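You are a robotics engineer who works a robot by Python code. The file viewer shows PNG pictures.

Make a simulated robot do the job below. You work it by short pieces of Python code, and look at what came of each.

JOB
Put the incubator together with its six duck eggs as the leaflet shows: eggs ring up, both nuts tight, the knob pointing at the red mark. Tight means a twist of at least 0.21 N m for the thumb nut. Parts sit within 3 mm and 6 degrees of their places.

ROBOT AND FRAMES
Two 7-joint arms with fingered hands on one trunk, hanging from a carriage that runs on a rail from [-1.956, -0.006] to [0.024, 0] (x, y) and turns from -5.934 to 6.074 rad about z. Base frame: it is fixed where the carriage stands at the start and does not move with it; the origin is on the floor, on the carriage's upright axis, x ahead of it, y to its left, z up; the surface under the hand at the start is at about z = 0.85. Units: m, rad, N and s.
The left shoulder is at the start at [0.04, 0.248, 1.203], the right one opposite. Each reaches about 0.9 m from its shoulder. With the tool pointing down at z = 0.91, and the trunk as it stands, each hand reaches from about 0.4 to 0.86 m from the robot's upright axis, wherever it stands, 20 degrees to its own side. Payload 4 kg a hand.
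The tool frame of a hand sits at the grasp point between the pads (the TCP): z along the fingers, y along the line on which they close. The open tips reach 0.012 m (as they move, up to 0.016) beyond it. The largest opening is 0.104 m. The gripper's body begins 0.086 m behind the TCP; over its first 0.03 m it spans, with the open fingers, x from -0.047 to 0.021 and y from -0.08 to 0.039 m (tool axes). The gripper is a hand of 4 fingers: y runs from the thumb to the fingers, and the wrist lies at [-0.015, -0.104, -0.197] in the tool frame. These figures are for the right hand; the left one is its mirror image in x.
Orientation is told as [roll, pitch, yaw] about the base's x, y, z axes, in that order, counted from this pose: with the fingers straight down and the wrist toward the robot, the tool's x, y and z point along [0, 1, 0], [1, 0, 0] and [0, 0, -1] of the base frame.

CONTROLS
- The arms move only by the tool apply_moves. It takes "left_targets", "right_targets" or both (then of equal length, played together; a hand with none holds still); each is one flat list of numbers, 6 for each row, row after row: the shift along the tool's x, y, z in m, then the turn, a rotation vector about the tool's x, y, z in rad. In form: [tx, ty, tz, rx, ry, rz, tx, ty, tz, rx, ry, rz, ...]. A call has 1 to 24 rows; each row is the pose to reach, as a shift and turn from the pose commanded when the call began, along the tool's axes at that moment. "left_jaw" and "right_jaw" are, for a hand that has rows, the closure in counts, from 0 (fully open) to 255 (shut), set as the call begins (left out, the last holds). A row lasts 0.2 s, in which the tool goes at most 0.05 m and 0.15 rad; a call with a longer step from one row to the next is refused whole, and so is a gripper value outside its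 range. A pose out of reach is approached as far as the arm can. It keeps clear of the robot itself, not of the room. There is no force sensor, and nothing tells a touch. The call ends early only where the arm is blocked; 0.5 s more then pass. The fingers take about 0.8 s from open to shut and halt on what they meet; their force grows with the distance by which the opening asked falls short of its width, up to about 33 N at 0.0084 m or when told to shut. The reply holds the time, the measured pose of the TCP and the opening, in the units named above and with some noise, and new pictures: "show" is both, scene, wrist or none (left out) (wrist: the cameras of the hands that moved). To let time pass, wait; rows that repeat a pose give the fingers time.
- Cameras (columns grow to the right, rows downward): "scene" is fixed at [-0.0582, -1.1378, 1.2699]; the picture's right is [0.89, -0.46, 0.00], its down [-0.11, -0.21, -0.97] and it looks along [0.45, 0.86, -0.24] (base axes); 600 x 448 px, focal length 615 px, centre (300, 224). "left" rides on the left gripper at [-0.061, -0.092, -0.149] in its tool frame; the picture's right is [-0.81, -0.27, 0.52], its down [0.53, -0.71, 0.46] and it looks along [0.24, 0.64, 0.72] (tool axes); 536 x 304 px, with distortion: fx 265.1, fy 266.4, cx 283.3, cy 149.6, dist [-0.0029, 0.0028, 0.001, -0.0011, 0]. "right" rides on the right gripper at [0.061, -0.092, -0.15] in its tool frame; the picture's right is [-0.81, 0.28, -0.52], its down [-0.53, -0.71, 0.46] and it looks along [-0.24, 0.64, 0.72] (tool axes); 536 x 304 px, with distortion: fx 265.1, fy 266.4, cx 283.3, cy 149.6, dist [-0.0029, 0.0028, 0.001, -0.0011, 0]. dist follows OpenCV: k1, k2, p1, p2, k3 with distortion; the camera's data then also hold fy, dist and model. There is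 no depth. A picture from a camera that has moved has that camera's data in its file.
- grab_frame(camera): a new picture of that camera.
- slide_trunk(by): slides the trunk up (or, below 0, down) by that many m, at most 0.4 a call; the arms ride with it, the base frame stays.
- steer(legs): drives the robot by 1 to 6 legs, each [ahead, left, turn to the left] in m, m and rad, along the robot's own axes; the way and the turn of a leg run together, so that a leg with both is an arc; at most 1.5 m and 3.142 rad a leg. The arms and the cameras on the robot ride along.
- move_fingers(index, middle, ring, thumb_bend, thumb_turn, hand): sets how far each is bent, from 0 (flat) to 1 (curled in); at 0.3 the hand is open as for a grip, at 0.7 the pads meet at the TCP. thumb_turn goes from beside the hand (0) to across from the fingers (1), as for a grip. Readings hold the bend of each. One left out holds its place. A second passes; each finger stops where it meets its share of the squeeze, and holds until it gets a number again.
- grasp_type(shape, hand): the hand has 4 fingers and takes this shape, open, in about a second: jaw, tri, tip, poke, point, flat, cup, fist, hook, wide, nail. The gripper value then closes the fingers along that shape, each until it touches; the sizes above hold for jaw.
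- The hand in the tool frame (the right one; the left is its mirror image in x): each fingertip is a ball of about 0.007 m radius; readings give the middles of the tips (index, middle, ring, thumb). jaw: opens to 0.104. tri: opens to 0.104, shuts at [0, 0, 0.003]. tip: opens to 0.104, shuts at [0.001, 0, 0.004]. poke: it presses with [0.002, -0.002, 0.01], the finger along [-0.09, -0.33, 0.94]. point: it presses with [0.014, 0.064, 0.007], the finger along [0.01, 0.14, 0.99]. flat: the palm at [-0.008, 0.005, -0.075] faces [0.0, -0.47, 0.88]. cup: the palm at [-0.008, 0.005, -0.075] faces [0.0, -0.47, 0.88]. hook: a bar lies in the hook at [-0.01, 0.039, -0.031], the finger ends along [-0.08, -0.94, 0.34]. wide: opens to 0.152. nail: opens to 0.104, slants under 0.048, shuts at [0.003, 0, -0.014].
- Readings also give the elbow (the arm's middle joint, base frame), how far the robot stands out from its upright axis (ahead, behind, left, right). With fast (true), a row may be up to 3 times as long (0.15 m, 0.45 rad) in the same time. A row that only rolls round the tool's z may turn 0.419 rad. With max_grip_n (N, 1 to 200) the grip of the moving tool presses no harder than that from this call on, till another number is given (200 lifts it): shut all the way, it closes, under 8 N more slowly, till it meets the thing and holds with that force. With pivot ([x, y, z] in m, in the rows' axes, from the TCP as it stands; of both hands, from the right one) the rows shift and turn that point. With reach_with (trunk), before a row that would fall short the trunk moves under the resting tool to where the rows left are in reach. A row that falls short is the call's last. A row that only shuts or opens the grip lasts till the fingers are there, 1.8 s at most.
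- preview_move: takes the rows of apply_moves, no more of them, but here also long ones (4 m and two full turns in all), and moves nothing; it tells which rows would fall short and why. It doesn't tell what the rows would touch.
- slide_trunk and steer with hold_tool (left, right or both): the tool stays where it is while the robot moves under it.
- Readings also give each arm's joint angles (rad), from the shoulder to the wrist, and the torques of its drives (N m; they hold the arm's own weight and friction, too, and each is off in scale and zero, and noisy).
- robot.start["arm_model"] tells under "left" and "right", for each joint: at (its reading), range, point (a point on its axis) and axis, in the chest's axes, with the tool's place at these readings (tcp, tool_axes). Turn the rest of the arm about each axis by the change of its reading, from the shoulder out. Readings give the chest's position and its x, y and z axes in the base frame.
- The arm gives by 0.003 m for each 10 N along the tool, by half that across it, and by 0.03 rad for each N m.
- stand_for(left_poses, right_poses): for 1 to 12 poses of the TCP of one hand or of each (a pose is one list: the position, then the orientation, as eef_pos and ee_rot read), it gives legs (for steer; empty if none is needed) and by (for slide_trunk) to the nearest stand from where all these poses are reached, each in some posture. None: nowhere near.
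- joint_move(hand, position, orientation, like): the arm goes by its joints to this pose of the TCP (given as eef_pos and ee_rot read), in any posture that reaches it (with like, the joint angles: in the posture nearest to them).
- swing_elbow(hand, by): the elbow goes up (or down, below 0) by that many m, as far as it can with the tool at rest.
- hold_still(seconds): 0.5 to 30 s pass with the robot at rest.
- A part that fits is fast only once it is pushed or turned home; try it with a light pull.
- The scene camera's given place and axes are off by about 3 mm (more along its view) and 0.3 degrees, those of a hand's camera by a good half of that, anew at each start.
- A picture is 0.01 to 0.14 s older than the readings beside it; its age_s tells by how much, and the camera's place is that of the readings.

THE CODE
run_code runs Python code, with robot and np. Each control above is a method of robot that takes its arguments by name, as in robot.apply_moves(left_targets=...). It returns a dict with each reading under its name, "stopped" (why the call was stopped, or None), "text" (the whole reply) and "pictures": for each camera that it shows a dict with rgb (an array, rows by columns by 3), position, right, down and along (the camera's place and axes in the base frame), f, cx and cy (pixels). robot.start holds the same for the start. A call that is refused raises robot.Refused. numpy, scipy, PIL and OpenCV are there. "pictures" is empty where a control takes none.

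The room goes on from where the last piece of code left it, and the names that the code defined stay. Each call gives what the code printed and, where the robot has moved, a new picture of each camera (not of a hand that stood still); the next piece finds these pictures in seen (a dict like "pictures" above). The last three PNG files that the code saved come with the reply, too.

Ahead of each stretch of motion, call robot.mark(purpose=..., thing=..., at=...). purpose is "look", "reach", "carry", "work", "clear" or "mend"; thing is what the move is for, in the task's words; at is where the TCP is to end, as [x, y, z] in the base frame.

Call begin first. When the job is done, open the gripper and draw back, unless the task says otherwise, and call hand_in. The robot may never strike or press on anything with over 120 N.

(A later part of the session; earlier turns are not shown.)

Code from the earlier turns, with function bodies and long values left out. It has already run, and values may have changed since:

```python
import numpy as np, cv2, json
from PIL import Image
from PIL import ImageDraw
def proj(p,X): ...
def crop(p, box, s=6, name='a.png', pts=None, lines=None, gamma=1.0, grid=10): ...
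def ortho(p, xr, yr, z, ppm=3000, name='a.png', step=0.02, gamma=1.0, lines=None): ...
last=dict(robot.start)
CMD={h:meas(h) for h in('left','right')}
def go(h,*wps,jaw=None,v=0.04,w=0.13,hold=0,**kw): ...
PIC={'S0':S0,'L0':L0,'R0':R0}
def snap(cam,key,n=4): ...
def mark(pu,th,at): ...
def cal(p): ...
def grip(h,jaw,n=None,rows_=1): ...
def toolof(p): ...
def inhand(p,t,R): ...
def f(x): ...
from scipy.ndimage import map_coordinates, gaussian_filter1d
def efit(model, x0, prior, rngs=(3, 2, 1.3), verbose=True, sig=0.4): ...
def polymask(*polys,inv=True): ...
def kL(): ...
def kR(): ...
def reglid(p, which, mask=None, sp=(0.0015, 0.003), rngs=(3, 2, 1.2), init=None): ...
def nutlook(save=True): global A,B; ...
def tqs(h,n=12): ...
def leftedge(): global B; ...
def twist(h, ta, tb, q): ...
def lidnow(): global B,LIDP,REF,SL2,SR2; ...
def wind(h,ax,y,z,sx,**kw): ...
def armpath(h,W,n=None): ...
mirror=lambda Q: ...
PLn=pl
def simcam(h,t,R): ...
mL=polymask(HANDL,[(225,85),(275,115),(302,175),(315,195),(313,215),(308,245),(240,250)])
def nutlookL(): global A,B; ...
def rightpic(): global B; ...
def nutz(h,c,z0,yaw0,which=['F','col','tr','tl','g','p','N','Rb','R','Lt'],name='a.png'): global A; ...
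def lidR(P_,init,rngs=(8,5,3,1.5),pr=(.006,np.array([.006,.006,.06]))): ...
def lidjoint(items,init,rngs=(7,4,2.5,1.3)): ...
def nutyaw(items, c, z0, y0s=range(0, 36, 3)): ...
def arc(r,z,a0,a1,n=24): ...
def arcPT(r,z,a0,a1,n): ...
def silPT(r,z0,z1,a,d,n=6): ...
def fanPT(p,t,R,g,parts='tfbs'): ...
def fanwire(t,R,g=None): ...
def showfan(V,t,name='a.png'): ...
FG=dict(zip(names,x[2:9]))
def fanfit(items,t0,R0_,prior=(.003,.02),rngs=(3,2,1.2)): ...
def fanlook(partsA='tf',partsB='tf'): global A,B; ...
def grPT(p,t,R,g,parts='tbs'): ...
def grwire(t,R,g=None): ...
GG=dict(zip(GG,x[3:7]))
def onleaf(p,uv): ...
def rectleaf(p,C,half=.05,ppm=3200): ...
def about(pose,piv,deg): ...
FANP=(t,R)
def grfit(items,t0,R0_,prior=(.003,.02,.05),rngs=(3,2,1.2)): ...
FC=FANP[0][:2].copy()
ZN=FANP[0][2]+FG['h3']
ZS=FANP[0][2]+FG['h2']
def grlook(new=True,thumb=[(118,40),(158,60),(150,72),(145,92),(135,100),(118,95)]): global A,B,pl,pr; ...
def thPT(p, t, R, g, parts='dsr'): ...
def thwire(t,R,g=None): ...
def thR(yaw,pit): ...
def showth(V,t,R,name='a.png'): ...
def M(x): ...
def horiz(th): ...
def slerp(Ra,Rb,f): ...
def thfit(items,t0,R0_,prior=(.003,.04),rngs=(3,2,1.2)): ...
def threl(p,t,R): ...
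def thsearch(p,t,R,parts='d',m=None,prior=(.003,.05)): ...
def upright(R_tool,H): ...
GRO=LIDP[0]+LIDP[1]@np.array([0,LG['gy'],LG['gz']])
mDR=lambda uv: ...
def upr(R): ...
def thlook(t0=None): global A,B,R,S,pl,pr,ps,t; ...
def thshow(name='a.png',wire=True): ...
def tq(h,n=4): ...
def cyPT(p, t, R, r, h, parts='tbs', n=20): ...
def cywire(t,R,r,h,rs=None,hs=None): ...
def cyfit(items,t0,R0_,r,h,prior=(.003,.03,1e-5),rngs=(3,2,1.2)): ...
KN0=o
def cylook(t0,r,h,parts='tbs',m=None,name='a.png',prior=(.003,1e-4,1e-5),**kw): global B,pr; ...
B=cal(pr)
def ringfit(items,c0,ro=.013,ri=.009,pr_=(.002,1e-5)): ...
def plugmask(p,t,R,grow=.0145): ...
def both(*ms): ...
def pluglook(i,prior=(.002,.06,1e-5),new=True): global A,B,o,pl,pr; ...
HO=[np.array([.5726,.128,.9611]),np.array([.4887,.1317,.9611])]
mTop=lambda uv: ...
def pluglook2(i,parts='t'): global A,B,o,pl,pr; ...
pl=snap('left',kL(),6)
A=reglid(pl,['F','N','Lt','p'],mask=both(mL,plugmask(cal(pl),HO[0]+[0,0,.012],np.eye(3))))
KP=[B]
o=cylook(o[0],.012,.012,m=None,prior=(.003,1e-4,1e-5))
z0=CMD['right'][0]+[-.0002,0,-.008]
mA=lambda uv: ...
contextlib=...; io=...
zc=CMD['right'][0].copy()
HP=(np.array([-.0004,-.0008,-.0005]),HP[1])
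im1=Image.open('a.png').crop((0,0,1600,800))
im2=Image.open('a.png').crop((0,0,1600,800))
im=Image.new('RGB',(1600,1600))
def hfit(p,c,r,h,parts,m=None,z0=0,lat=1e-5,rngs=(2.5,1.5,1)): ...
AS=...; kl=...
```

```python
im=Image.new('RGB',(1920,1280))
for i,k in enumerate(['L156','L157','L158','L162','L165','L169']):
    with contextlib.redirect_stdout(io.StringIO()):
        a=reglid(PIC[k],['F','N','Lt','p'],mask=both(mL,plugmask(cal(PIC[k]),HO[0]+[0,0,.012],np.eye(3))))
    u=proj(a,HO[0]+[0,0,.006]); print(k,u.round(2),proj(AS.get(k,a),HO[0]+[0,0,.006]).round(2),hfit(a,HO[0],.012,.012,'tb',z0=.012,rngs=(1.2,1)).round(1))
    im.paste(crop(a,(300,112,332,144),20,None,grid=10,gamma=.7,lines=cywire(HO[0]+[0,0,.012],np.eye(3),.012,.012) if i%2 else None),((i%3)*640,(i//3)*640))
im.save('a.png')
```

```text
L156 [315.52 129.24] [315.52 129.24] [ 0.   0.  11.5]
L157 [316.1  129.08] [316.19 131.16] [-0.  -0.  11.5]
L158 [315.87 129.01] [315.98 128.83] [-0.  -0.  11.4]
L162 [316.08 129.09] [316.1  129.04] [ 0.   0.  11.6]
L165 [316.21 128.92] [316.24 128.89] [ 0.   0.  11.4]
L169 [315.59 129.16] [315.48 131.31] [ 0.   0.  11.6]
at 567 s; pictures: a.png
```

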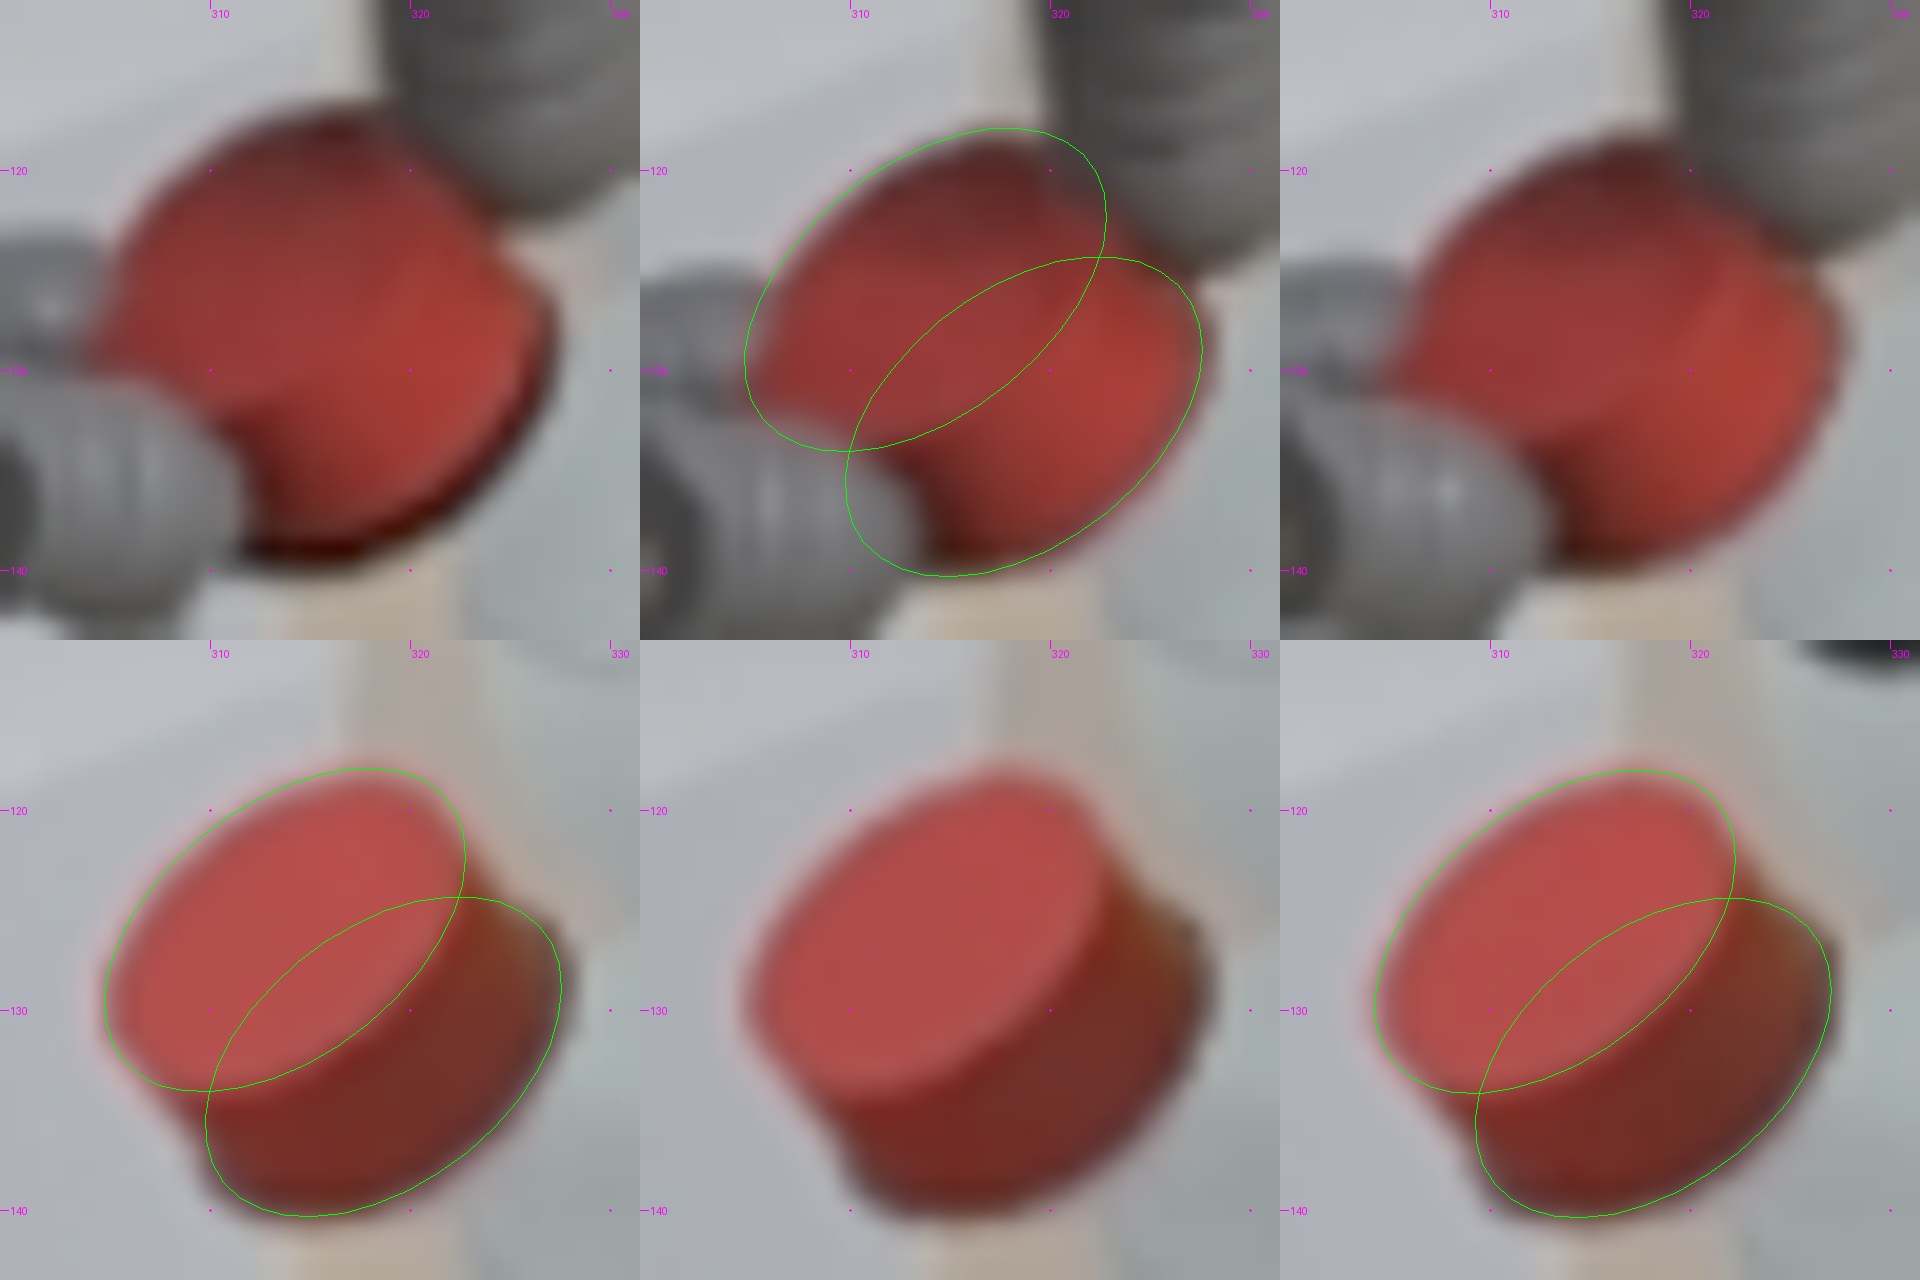

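```python
zc=CMD['right'][0].copy()+[-.0002,-.0003,0]; print(zc)
grip('right',255,16); tfree=tq('right')
mark('work','plug',zc-[0,0,.002])
go('right',(zc+[-.0003,-.0001,-.009],None),v=.002,hold=1)
twist('right',tq('right'),tfree,last['right_joint angles'])
def p2h():
    global pl,A
    pl=snap('left',kL(),6)
    with contextlib.redirect_stdout(io.StringIO()):
        A=reglid(pl,['F','N','Lt','p'],mask=both(mL,plugmask(cal(pl),HO[1]+[0,0,.012],np.eye(3))))
    print('plug 2 top',hfit(A,HO[1],.012,.012,'t',z0=.0125,m=lambda uv:(uv[:,1]<103)&(uv[:,0]<394)|(uv[:,0]>389)&(uv[:,1]>101))[2].round(1)); return crop(A,(366,86,410,126),14,None,grid=10,gamma=.7)
i1=p2h()
go('right',(zc+[0,0,-.0002],None),v=.002,hold=2)
twist('right',tq('right'),tfree,last['right_joint angles'])
i2=p2h()
im=Image.new('RGB',(1848,560)); im.paste(crop(PIC['L169'],(366,86,410,126),14,None,grid=10,gamma=.7),(0,0)); im.paste(i1,(616,0)); im.paste(i2,(1232,0)); im.save('a.png')
```

```text
[0.4878 0.1328 0.9765]
right t=567.6 pos [0.4889 0.1335 0.977 ] rpy [-0.1 -0.3 25.2] err mm [0.9 0.4 0.5] deg [ 0.1 -0.3  0.2] w 0.0183 q [1.67, 0.16, -1.75, 1.74, 1.0, -1.16, 1.31]
tips [[0.0092, 0.0151, 0.0041], [-0.0084, 0.0152, 0.0039], [-0.0253, -0.0071, -0.0562], [0.0005, -0.0178, 0.0032]] [0.64, 0.64, 0.95, 0.62, 1.0]
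right t=569.2 pos [0.4876 0.1337 0.9739] rpy [ 0.1 -0.5 25.2] err mm [0.1 1.  6.4] deg [ 0.2 -0.4  0.2] w 0.0162 q [1.66, 0.17, -1.75, 1.74, 0.99, -1.16, 1.32]
wrench by the hand [  1.79   1.15 -10.97   0.01  -0.01   0.1 ] sd [0.56 0.57 0.76 0.08 0.07 0.06]
plug 2 top 11.8
right t=570.9 pos [0.4877 0.1322 0.9752] rpy [-0.1 -0.2 25.2] err mm [-0.1 -0.6 -1.1] deg [-0.  -0.3  0.2] w 0.0149 q [1.66, 0.16, -1.75, 1.74, 1.0, -1.16, 1.31]
wrench by the hand [-0.38 -0.03  1.68  0.01 -0.01  0.08] sd [0.56 0.57 0.76 0.08 0.07 0.06]
plug 2 top 11.8
at 571 s; pictures: scene, right, a.png
```

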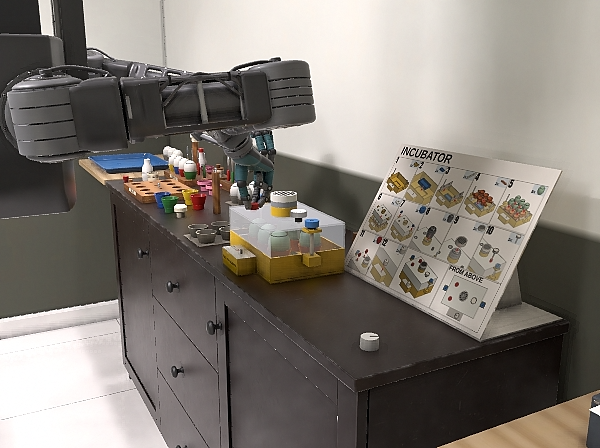

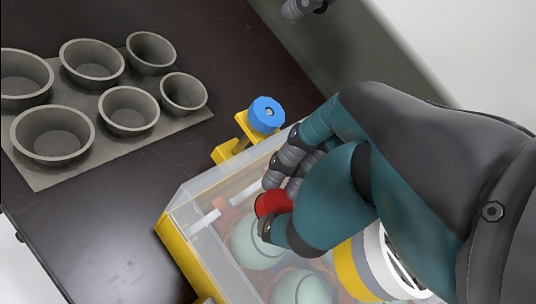

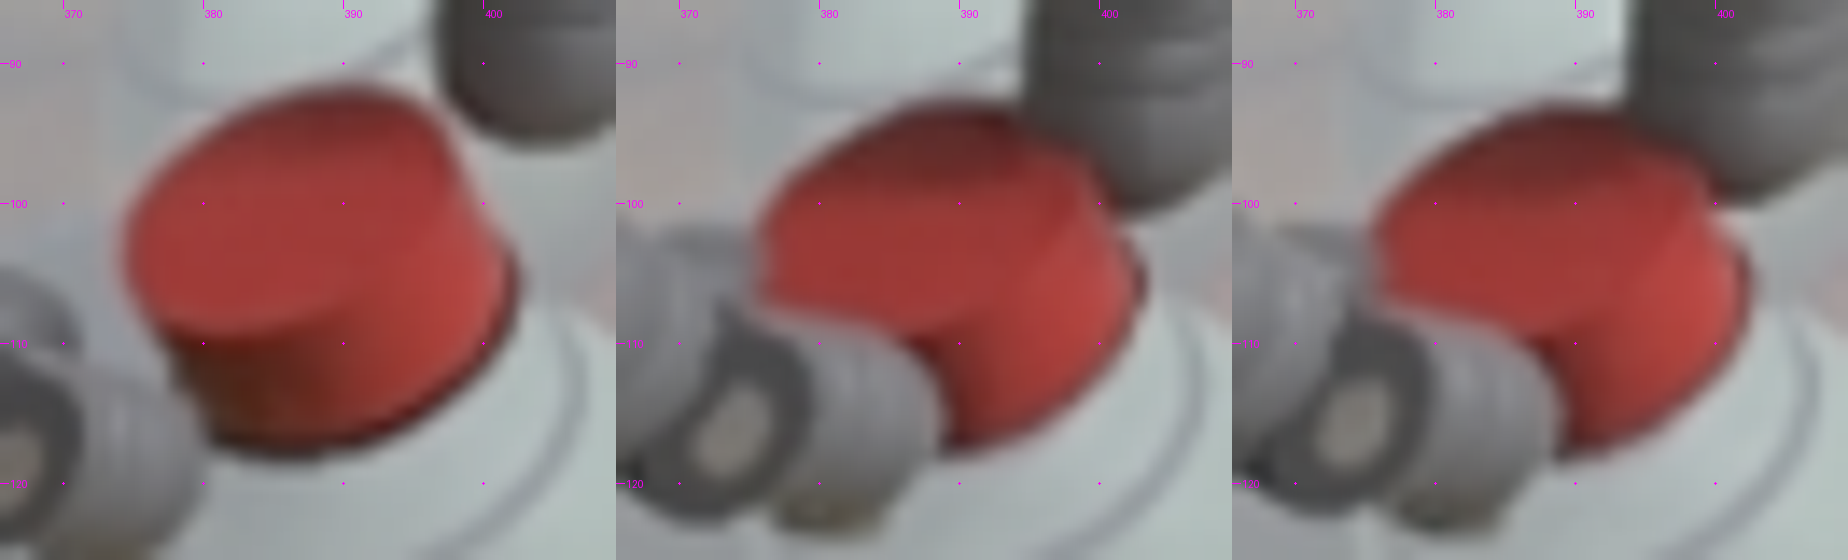

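```python
kk=[k for k in sorted([k for k in PIC if k[0]=='L' and k[1:].isdigit()],key=lambda k:int(k[1:])) if np.allclose(PIC[k]['cmd'][0],[.5,.115,1.05])]; print(kk)
im=Image.new('RGB',(1920,1280))
for i,k in enumerate(kk[-6:]):
    with contextlib.redirect_stdout(io.StringIO()):
        a=reglid(PIC[k],['F','N','R','p'],mask=mL)
    u=proj(a,GRO+[0,0,.005])
    # white face (r 16.3) and the near lower rim
    print(k,u.round(2),'lower rim',(hfit(a,GRO+[0,0,.0112],.018,.0112,'b',rngs=(3,1.5,1))).round(1),'face',hfit(a,GRO+[0,0,.0112],.0163,.0112,'t',rngs=(3,1.5,1)).round(1), hfit(a,GRO+[0,0,.0112],.0163,.0112,'t',lat=.001,rngs=(3,1.5,1)).round(1))
    im.paste(crop(a,(302,102,342,142),16,None,grid=10,gamma=1),((i%3)*640,(i//3)*640))
im.save('a.png')
```

```text
Traceback (most recent call last):
  File "code286", line 1, in <module>
    kk=[k for k in sorted([k for k in PIC if k[0]=='L' and k[1:].isdigit()],key=lambda k:int(k[1:])) if np.allclose(PIC[k]['cmd'][0],[.5,.115,1.05])]; print(kk)
                                                                                                                    ~~~~~~^^^^^^^
KeyError: 'cmd'
at 571 s; pictures: none, as the robot has not moved
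```

```python
kk=[k for k in sorted([k for k in PIC if k[0]=='L' and k[1:].isdigit()],key=lambda k:int(k[1:])) if 'cmd' in PIC[k] and np.allclose(PIC[k]['cmd'][0],[.5,.115,1.05])]; print(kk)
im=Image.new('RGB',(1920,1280))
for i,k in enumerate(kk[-6:]):
    with contextlib.redirect_stdout(io.StringIO()):
        a=reglid(PIC[k],['F','N','R','p'],mask=mL)
    u=proj(a,GRO+[0,0,.005])
    print(k,u.round(2),'lower rim',(hfit(a,GRO+[0,0,.0112],.018,.0112,'b',rngs=(3,1.5,1))).round(1),'face',hfit(a,GRO+[0,0,.0112],.0163,.0112,'t',rngs=(3,1.5,1)).round(1), hfit(a,GRO+[0,0,.0112],.0163,.0112,'t',lat=.001,rngs=(3,1.5,1)).round(1))
    im.paste(crop(a,(302,102,342,142),16,None,grid=10,gamma=1),((i%3)*640,(i//3)*640))
im.save('a.png')
```

```text
['L145', 'L146', 'L147', 'L148', 'L149', 'L150', 'L151', 'L152', 'L153']
L148 [322.6  123.84] lower rim [-0.  -0.   3.7] face [-0.  -0.   3.5] [-0.3 -0.6  3.4]
L149 [322.87 124.02] lower rim [-0.  -0.   0.5] face [-0.  -0.   0.4] [-0.3 -0.2  0.4]
L150 [322.7  123.97] lower rim [ 0.  0. -2.] face [0.  0.  4.6] [ 0.6 -0.2  4.2]
L151 [323.12 124.16] lower rim [0.  0.  0.4] face [0.  0.  0.4] [0.4 0.2 0.4]
L152 [322.69 124.06] lower rim [-0.   0.  -1.8] face [ 0. -0.  5.] [ 0.3 -0.5  4.5]
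L153 [322.6 123.9] lower rim [-0.  -0.   0.4] face [-0.  -0.   0.3] [-0.4 -0.4  0.3]
at 571 s; pictures: a.png
```

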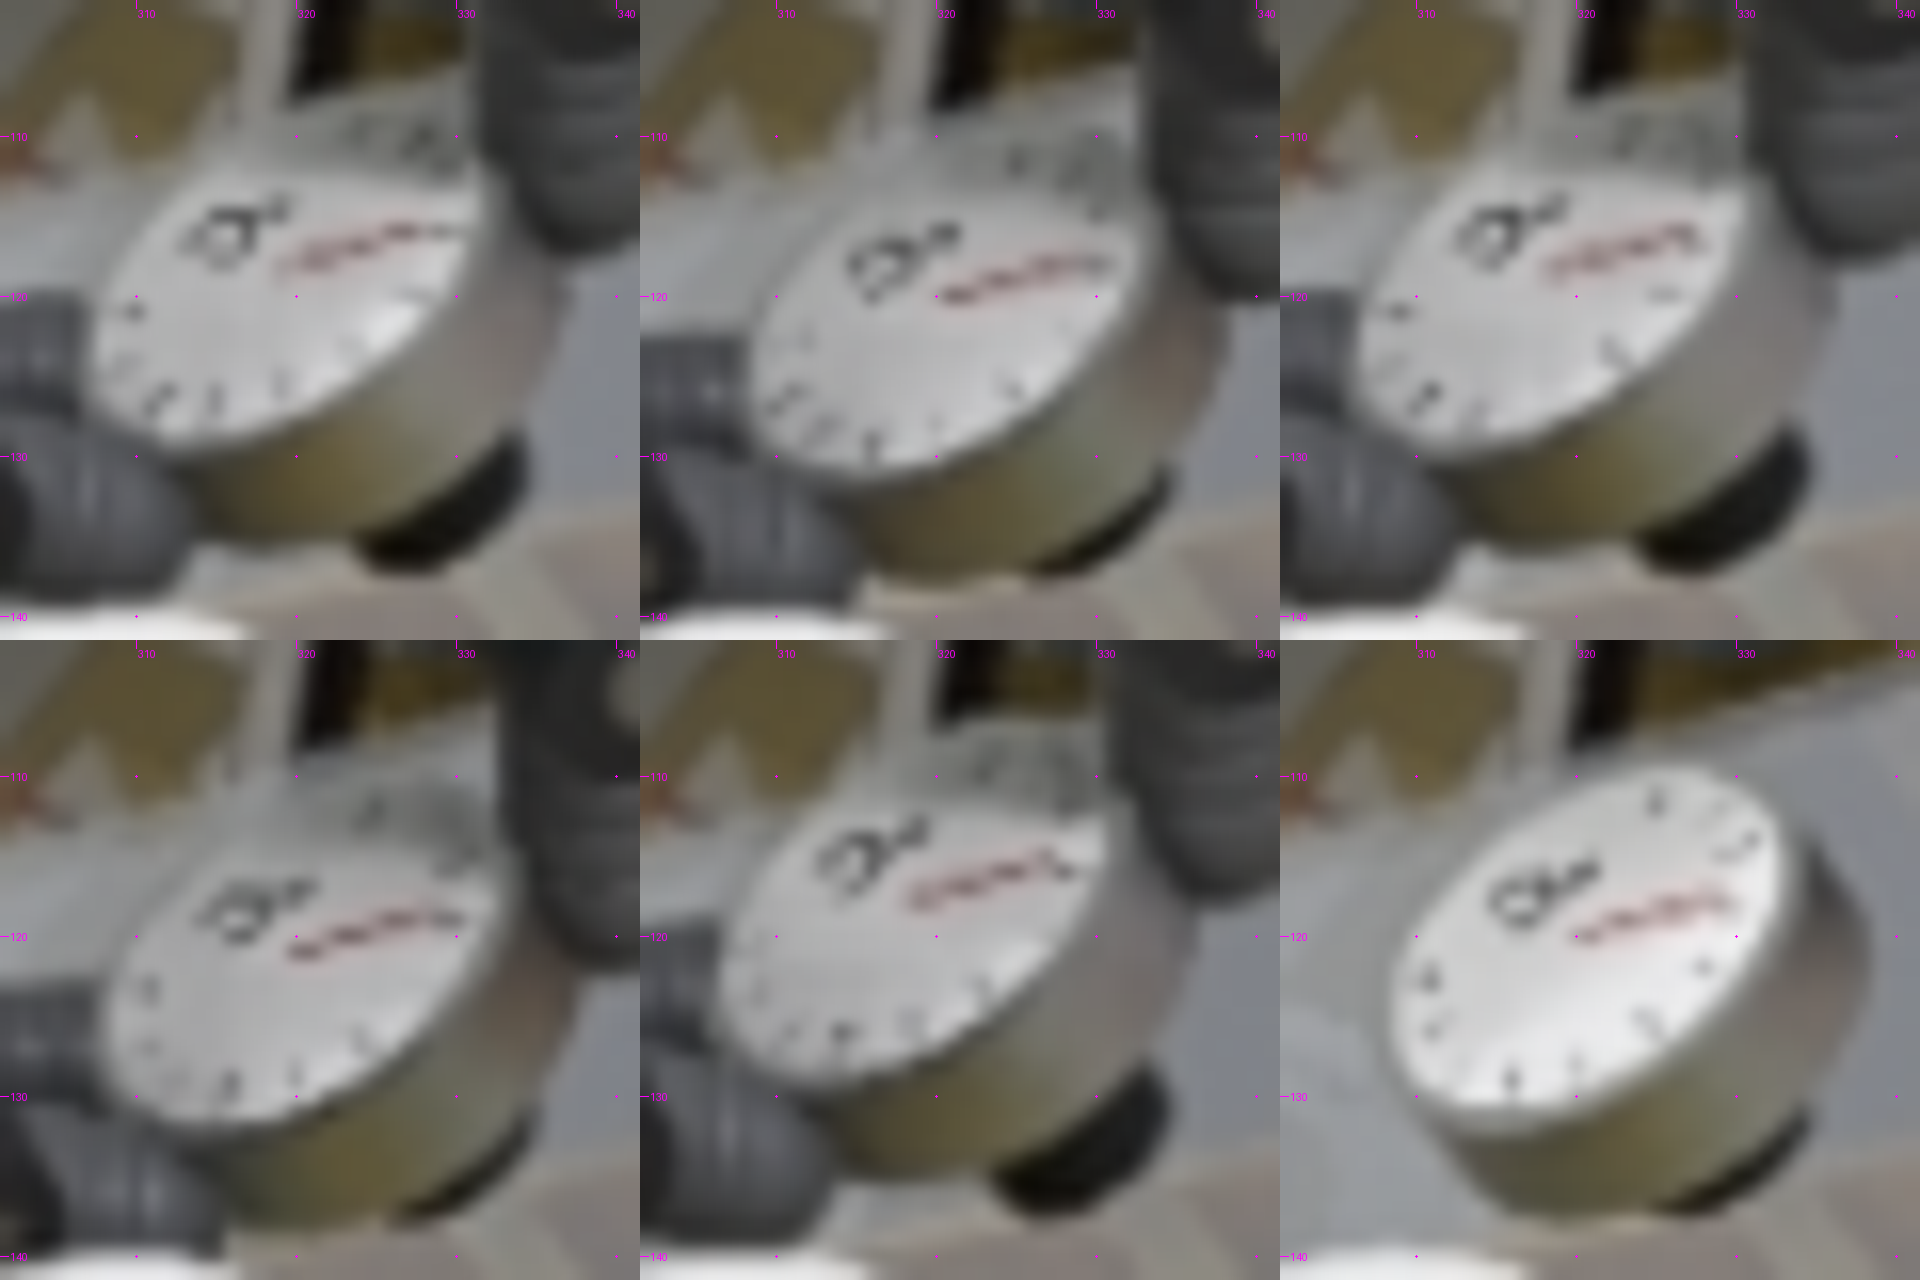

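```python
mark('clear','plug',zc+[0,0,.05])
grip('right',150)
i3=p2h(); pr=snap('right',kR(),6)
im=Image.new('RGB',(1848,1200)); im.paste(i3,(0,0))
im.paste(crop(pr,(315,215,415,304),7,None,grid=0),(0,570)); im.paste(crop(A,(305,20,385,105),7,None,grid=0),(720,570))
ps=snap('scene','S_pl',10); im.paste(crop(ps,(262,185,312,230),12,None,grid=0),(640,0)); im.save('a.png')
# grille top: pressed and now
FA=np.array([.5265,.052,1.008])
for k in [k for k in PIC if k[0]=='R' and k[1:].isdigit() and 'cmd' in PIC[k] and 118<=int(k[1:])<=146]:
    print(k,np.round(PIC[k]['cmd'][0],3),end=' | ')
```

```text
right t=572.3 pos [0.4879 0.1309 0.9772] rpy [-0.1 -0.2 25.2] err mm [ 0.1 -1.9  0.9] deg [-0.  -0.3  0.2] w 0.0423 q [1.66, 0.16, -1.75, 1.74, 1.0, -1.16, 1.31]
tips [[0.0091, 0.0293, 0.0044], [-0.0089, 0.0291, 0.0034], [-0.0246, -0.0066, -0.0556], [-0.0002, -0.0293, 0.0026]] [0.53, 0.53, 0.95, 0.54, 1.0]
plug 2 top 11.8
R118 [ 0.52 -0.11  1.04] | R119 [ 0.52 -0.11  1.04] | R120 [ 0.52 -0.11  1.04] | R121 [ 0.52 -0.11  1.04] | R122 [ 0.52 -0.11  1.04] | R123 [ 0.52 -0.11  1.04] | R124 [ 0.52 -0.11  1.04] | R125 [ 0.52 -0.11  1.04] | R126 [ 0.52 -0.11  1.04] | R127 [ 0.52 -0.11  1.04] | R128 [ 0.52 -0.11  1.04] | R129 [ 0.52 -0.11  1.04] | R130 [ 0.52 -0.11  1.04] | R131 [ 0.52 -0.11  1.04] | R132 [ 0.52 -0.11  1.04] | R133 [ 0.52 -0.11  1.04] | R134 [ 0.533 -0.04   1.165] | R135 [ 0.533 -0.04   1.165] | R136 [ 0.53  -0.039  1.114] | R137 [ 0.53  -0.039  1.114] | R138 [ 0.53  -0.039  1.114] | R139 [ 0.522 -0.024  1.042] | R140 [ 0.523 -0.024  1.018] | R141 [ 0.523 -0.024  0.987] | R142 [ 0.523 -0.024  0.977] | R143 [ 0.523 -0.024  0.988] | R144 [ 0.523 -0.024  0.971] | R145 [ 0.523 -0.024  0.987] | R146 [ 0.523 -0.024  1.027] |
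at 572 s; pictures: scene, right, a.png
```

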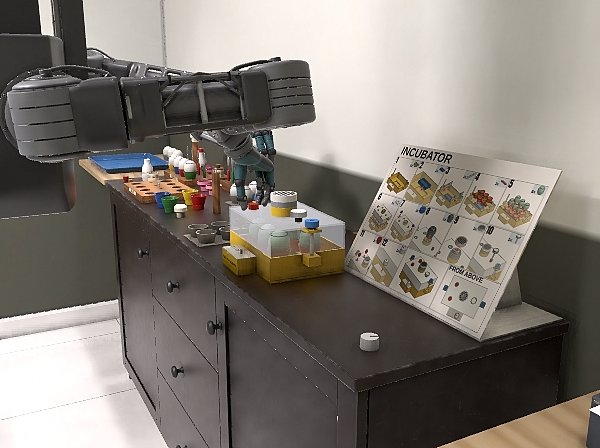

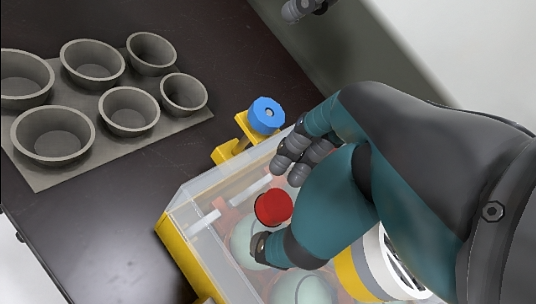

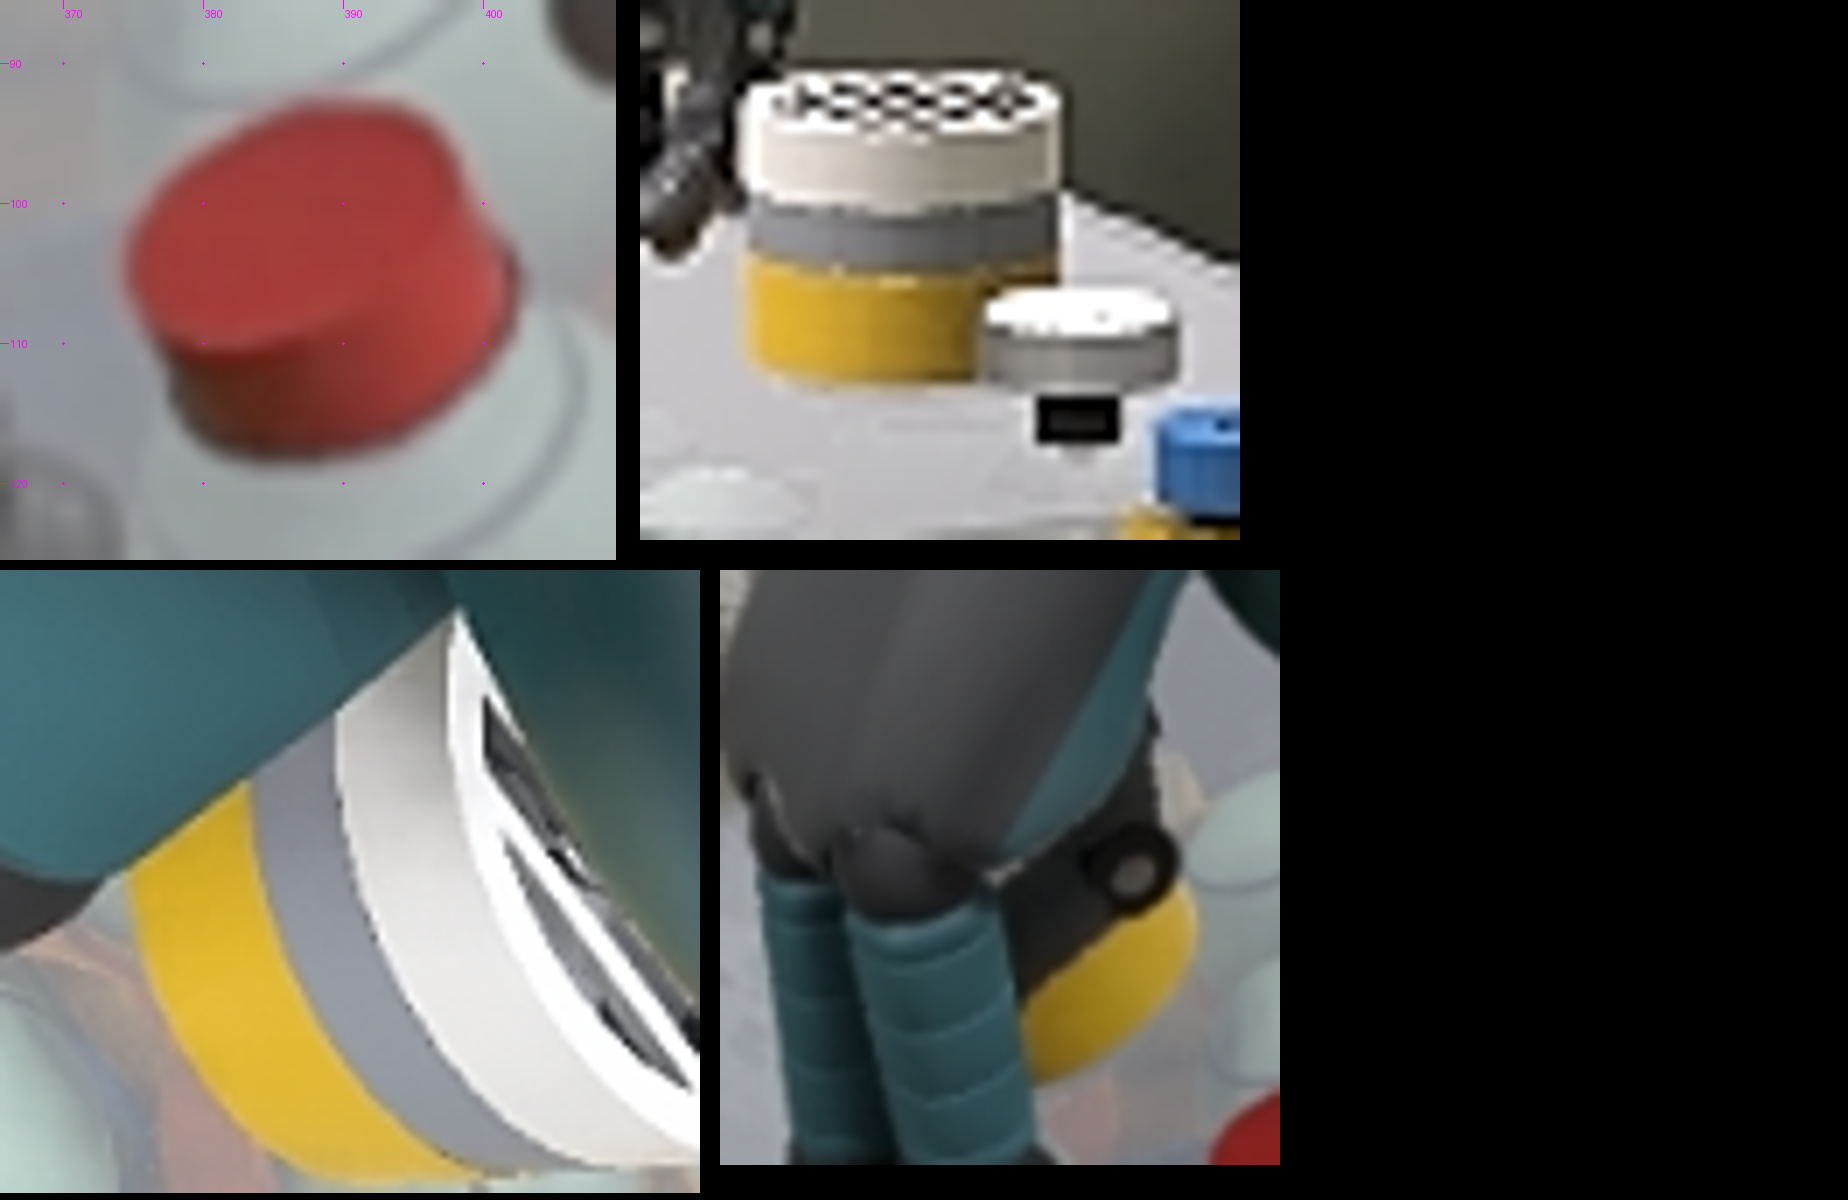

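```python
FA=np.array([.5268,.0518,0])
for k in ['R%d'%i for i in range(116,134)]:
    p=cal(PIC[k])
    zs=np.arange(.955,1.012,.0002); v=np.array(p['position'])-FA; a0=np.arctan2(v[1],v[0]); out=[]
    prof=[]
    for da in (-.15,0,.15):
        Pz=np.c_[np.full(len(zs),FA[0]+.0292*np.cos(a0+da)),np.full(len(zs),FA[1]+.0292*np.sin(a0+da)),zs]; uv=proj(p,Pz)
        prof.append(np.stack([map_coordinates(p['rgb'][...,c].astype(float),[uv[:,1],uv[:,0]],order=1) for c in range(3)],-1))
    f=np.mean(prof,0); yel=f[:,0]-f[:,2]; m=yel.max(); i=np.where(yel>m/2)[0]
    g=np.gradient(gaussian_filter1d(f[:,2],2)); j=np.argmax(g*(zs>zs[i[-1]]+.005)*(zs<zs[i[-1]]+.016))
    print(k,'yellow from',zs[i[0]].round(4),'to',zs[i[-1]].round(4),'height',round((zs[i[-1]]-zs[i[0]])*1000,1),'grey top',round((zs[j]-zs[i[0]])*1000,1))
```

```text
R116 yellow from 0.9618 to 1.01 height 48.2 grey top -6.8
R117 yellow from 0.9618 to 1.01 height 48.2 grey top -6.8
R118 yellow from 0.9618 to 0.983 height 21.2 grey top 26.8
R119 yellow from 0.9618 to 0.983 height 21.2 grey top 27.0
R120 yellow from 0.962 to 0.9828 height 20.8 grey top 29.4
R121 yellow from 0.9618 to 0.9808 height 19.0 grey top 29.6
R122 yellow from 0.962 to 0.9822 height 20.2 grey top 32.6
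R123 yellow from 0.962 to 0.9816 height 19.6 grey top 35.6
R124 yellow from 0.9618 to 0.9826 height 20.8 grey top 33.0
R125 yellow from 0.9618 to 0.9816 height 19.8 grey top 30.4
R126 yellow from 0.962 to 0.9818 height 19.8 grey top 30.4
R127 yellow from 0.9618 to 0.9816 height 19.8 grey top 30.2
R128 yellow from 0.962 to 0.9818 height 19.8 grey top 30.0
R129 yellow from 0.962 to 0.9818 height 19.8 grey top 34.2
R130 yellow from 0.962 to 0.9818 height 19.8 grey top 32.2
R131 yellow from 0.962 to 0.9822 height 20.2 grey top 34.2
R132 yellow from 0.962 to 0.9816 height 19.6 grey top 32.0
R133 yellow from 0.962 to 0.9818 height 19.8 grey top 32.0
at 572 s; pictures: none, as the robot has not moved
```

```python
mK=polymask([(300,150),(380,215),(372,232),(345,245),(330,262),(300,275)],[(376,215),(400,200),(536,150),(536,304),(425,304),(398,262),(385,232)])
K1=KP[1]; K2=cal(PIC['R151']) if 'R151' in PIC else None
print(PIC['R151']['cmd'][0])
KN=cyfit([(K1,'tbs',mK),(K2,'tbs',None),(cal(PLn),'tbs',None)],KN0[0]+[0,0,.001],np.eye(3),.0148,.019,prior=(.003,1e-4,.001)); print(KN[0],KN[2],KN[3])
im=Image.new('RGB',(1800,1200))
for i,p in enumerate([K1,K2,cal(PLn)]):
    q=cyfit([(p,'tbs',mK if i==0 else None)],KN[0],np.eye(3),KN[2],KN[3],prior=(.002,1e-4,1e-5))
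    c=q[0]; print(c)
    u=proj(p,c); im.paste(crop(p,(u[0]-30,u[1]-25,u[0]+30,u[1]+35),10,None,lines=cywire(*q),grid=0),(i*600,0))
    # the line's direction
    def lineang(p,c,r0=.004,r1=.013):
        an=np.radians(np.arange(-180,180,.5)); rr=np.linspace(r0,r1,12)
        Pq=c+np.stack([np.outer(np.cos(an),rr),np.outer(np.sin(an),rr),np.zeros((len(an),len(rr)))],-1); uv=proj(p,Pq.reshape(-1,3))
        g=map_coordinates(p['rgb'].mean(2),[uv[:,1],uv[:,0]],order=1,mode='nearest').reshape(len(an),len(rr)).mean(1); return an,g
    an,g=lineang(p,c); d=np.maximum(np.median(g)-g,0); j=d.argmax(); k=(np.abs((an-an[j]+np.pi)%(2*np.pi)-np.pi)<.4)&(d>d.max()*.3)
    print('line',np.degrees(np.arctan2((d[k]*np.sin(an[k])).sum(),(d[k]*np.cos(an[k])).sum())).round(1))
    im.paste(ortho(p,(c[0]-.02,c[0]+.02),(c[1]-.02,c[1]+.02),c[2],15000,None,.01),(i*600,600))
im.save('a.png')
```

```text
[ 0.4125 -0.2595  0.9062]
n [(54, 54, 0.15), (42, 68, 0.66), (37, 68, 0.57)]
sd [0.001  0.001  0.0012 0.0001 0.0001 0.0001 0.0003]
[ 0.4534 -0.4008  0.8666] 0.014158496626886742 0.019514272876489276
n [(51, 53, 0.13)]
sd [0.0008 0.0007 0.0009 0.0001 0.0001 0.     0.    ]
[ 0.4539 -0.4012  0.866 ]
line -28.2
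n [(45, 68, 0.1)]
sd [0.0009 0.001  0.0011 0.0001 0.0001 0.     0.    ]
[ 0.454  -0.4018  0.8668]
line -30.1
n [(54, 68, 0.14)]
sd [0.0009 0.0009 0.0011 0.0001 0.0001 0.     0.    ]
[ 0.4523 -0.4008  0.8661]
line -28.2
at 572 s; pictures: a.png
```

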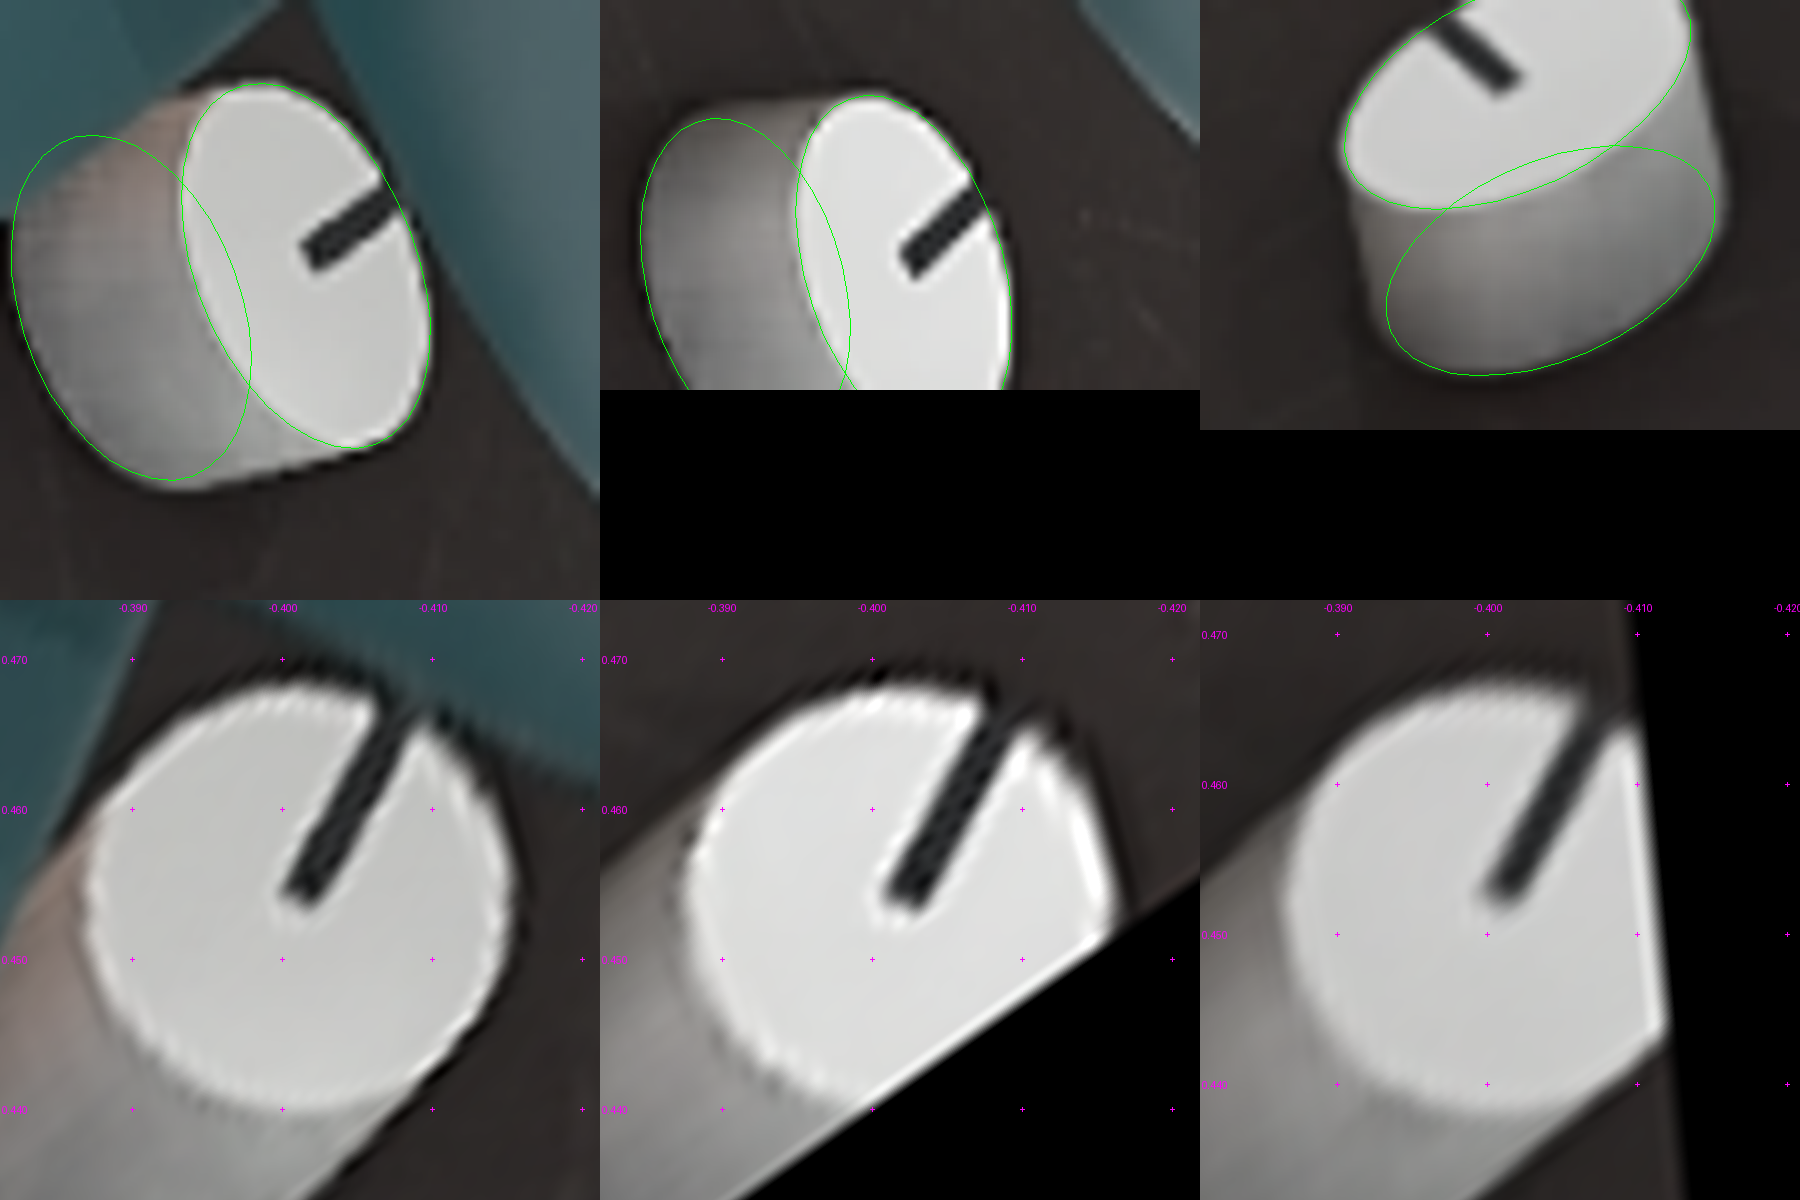

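```python
def toolview(p,pr_,x,yr=(-.08,.08),zr=(-.12,.02),ppm=5000,gamma=.7):
    tt,RT=toolof(cal(pr_)); ys=np.arange(yr[0],yr[1],1/ppm); zs=np.arange(zr[0],zr[1],1/ppm); Y,Z=np.meshgrid(ys,zs)
    Pq=tt+np.c_[np.full(Y.size,x),Y.ravel(),Z.ravel()]@RT.T; uv=proj(p,Pq)
    img=np.stack([map_coordinates(p['rgb'][...,c].astype(float),[uv[:,1],uv[:,0]],order=1,cval=0) for c in range(3)],-1).reshape(*Y.shape,3)
    im=Image.fromarray((255*(img/255)**gamma).astype(np.uint8)); d=ImageDraw.Draw(im)
    for y in np.arange(yr[0],yr[1],.01):
        d.text(((y-yr[0])*ppm+2,2),'%d'%round(y*1000),fill=(255,0,255))
        for z in np.arange(zr[0],zr[1],.01): a,b=(y-yr[0])*ppm,(z-zr[0])*ppm; d.line([(a-2,b),(a+2,b)],fill=(255,0,255)); d.line([(a,b-2),(a,b+2)],fill=(255,0,255))
    for z in np.arange(zr[0],zr[1],.01): d.text((2,(z-zr[0])*ppm),'%d'%round(z*1000),fill=(255,0,255))
    print('view dir in tool',(RT.T@(tt-p['position'])/np.linalg.norm(tt-p['position'])).round(2)); return im
for k in ['L142','L143','L144','L145']: print(k,np.round(PIC[k]['cmd'][0],3))
im=Image.new('RGB',(1600,1400))
im.paste(toolview(cal(PIC['L144']),PIC['R137'],-.021),(0,0)); im.paste(toolview(cal(PIC['L144']),PIC['R137'],.012),(800,0))
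im.paste(toolview(cal(PIC['S_th1']),PIC['R138'],-.037),(0,700)); im.paste(toolview(cal(PIC['S_th1']),PIC['R138'],-.01),(800,700)); im.save('a.png')
```

```text
L142 [ 0.53  -0.035  1.075]
L143 [ 0.53  -0.035  1.075]
L144 [ 0.53  -0.035  1.075]
L145 [0.5   0.115 1.05 ]
view dir in tool [-0.91  0.38  0.13]
view dir in tool [-0.91  0.38  0.13]
view dir in tool [0.64 0.76 0.13]
view dir in tool [0.64 0.76 0.13]
at 572 s; pictures: a.png
```

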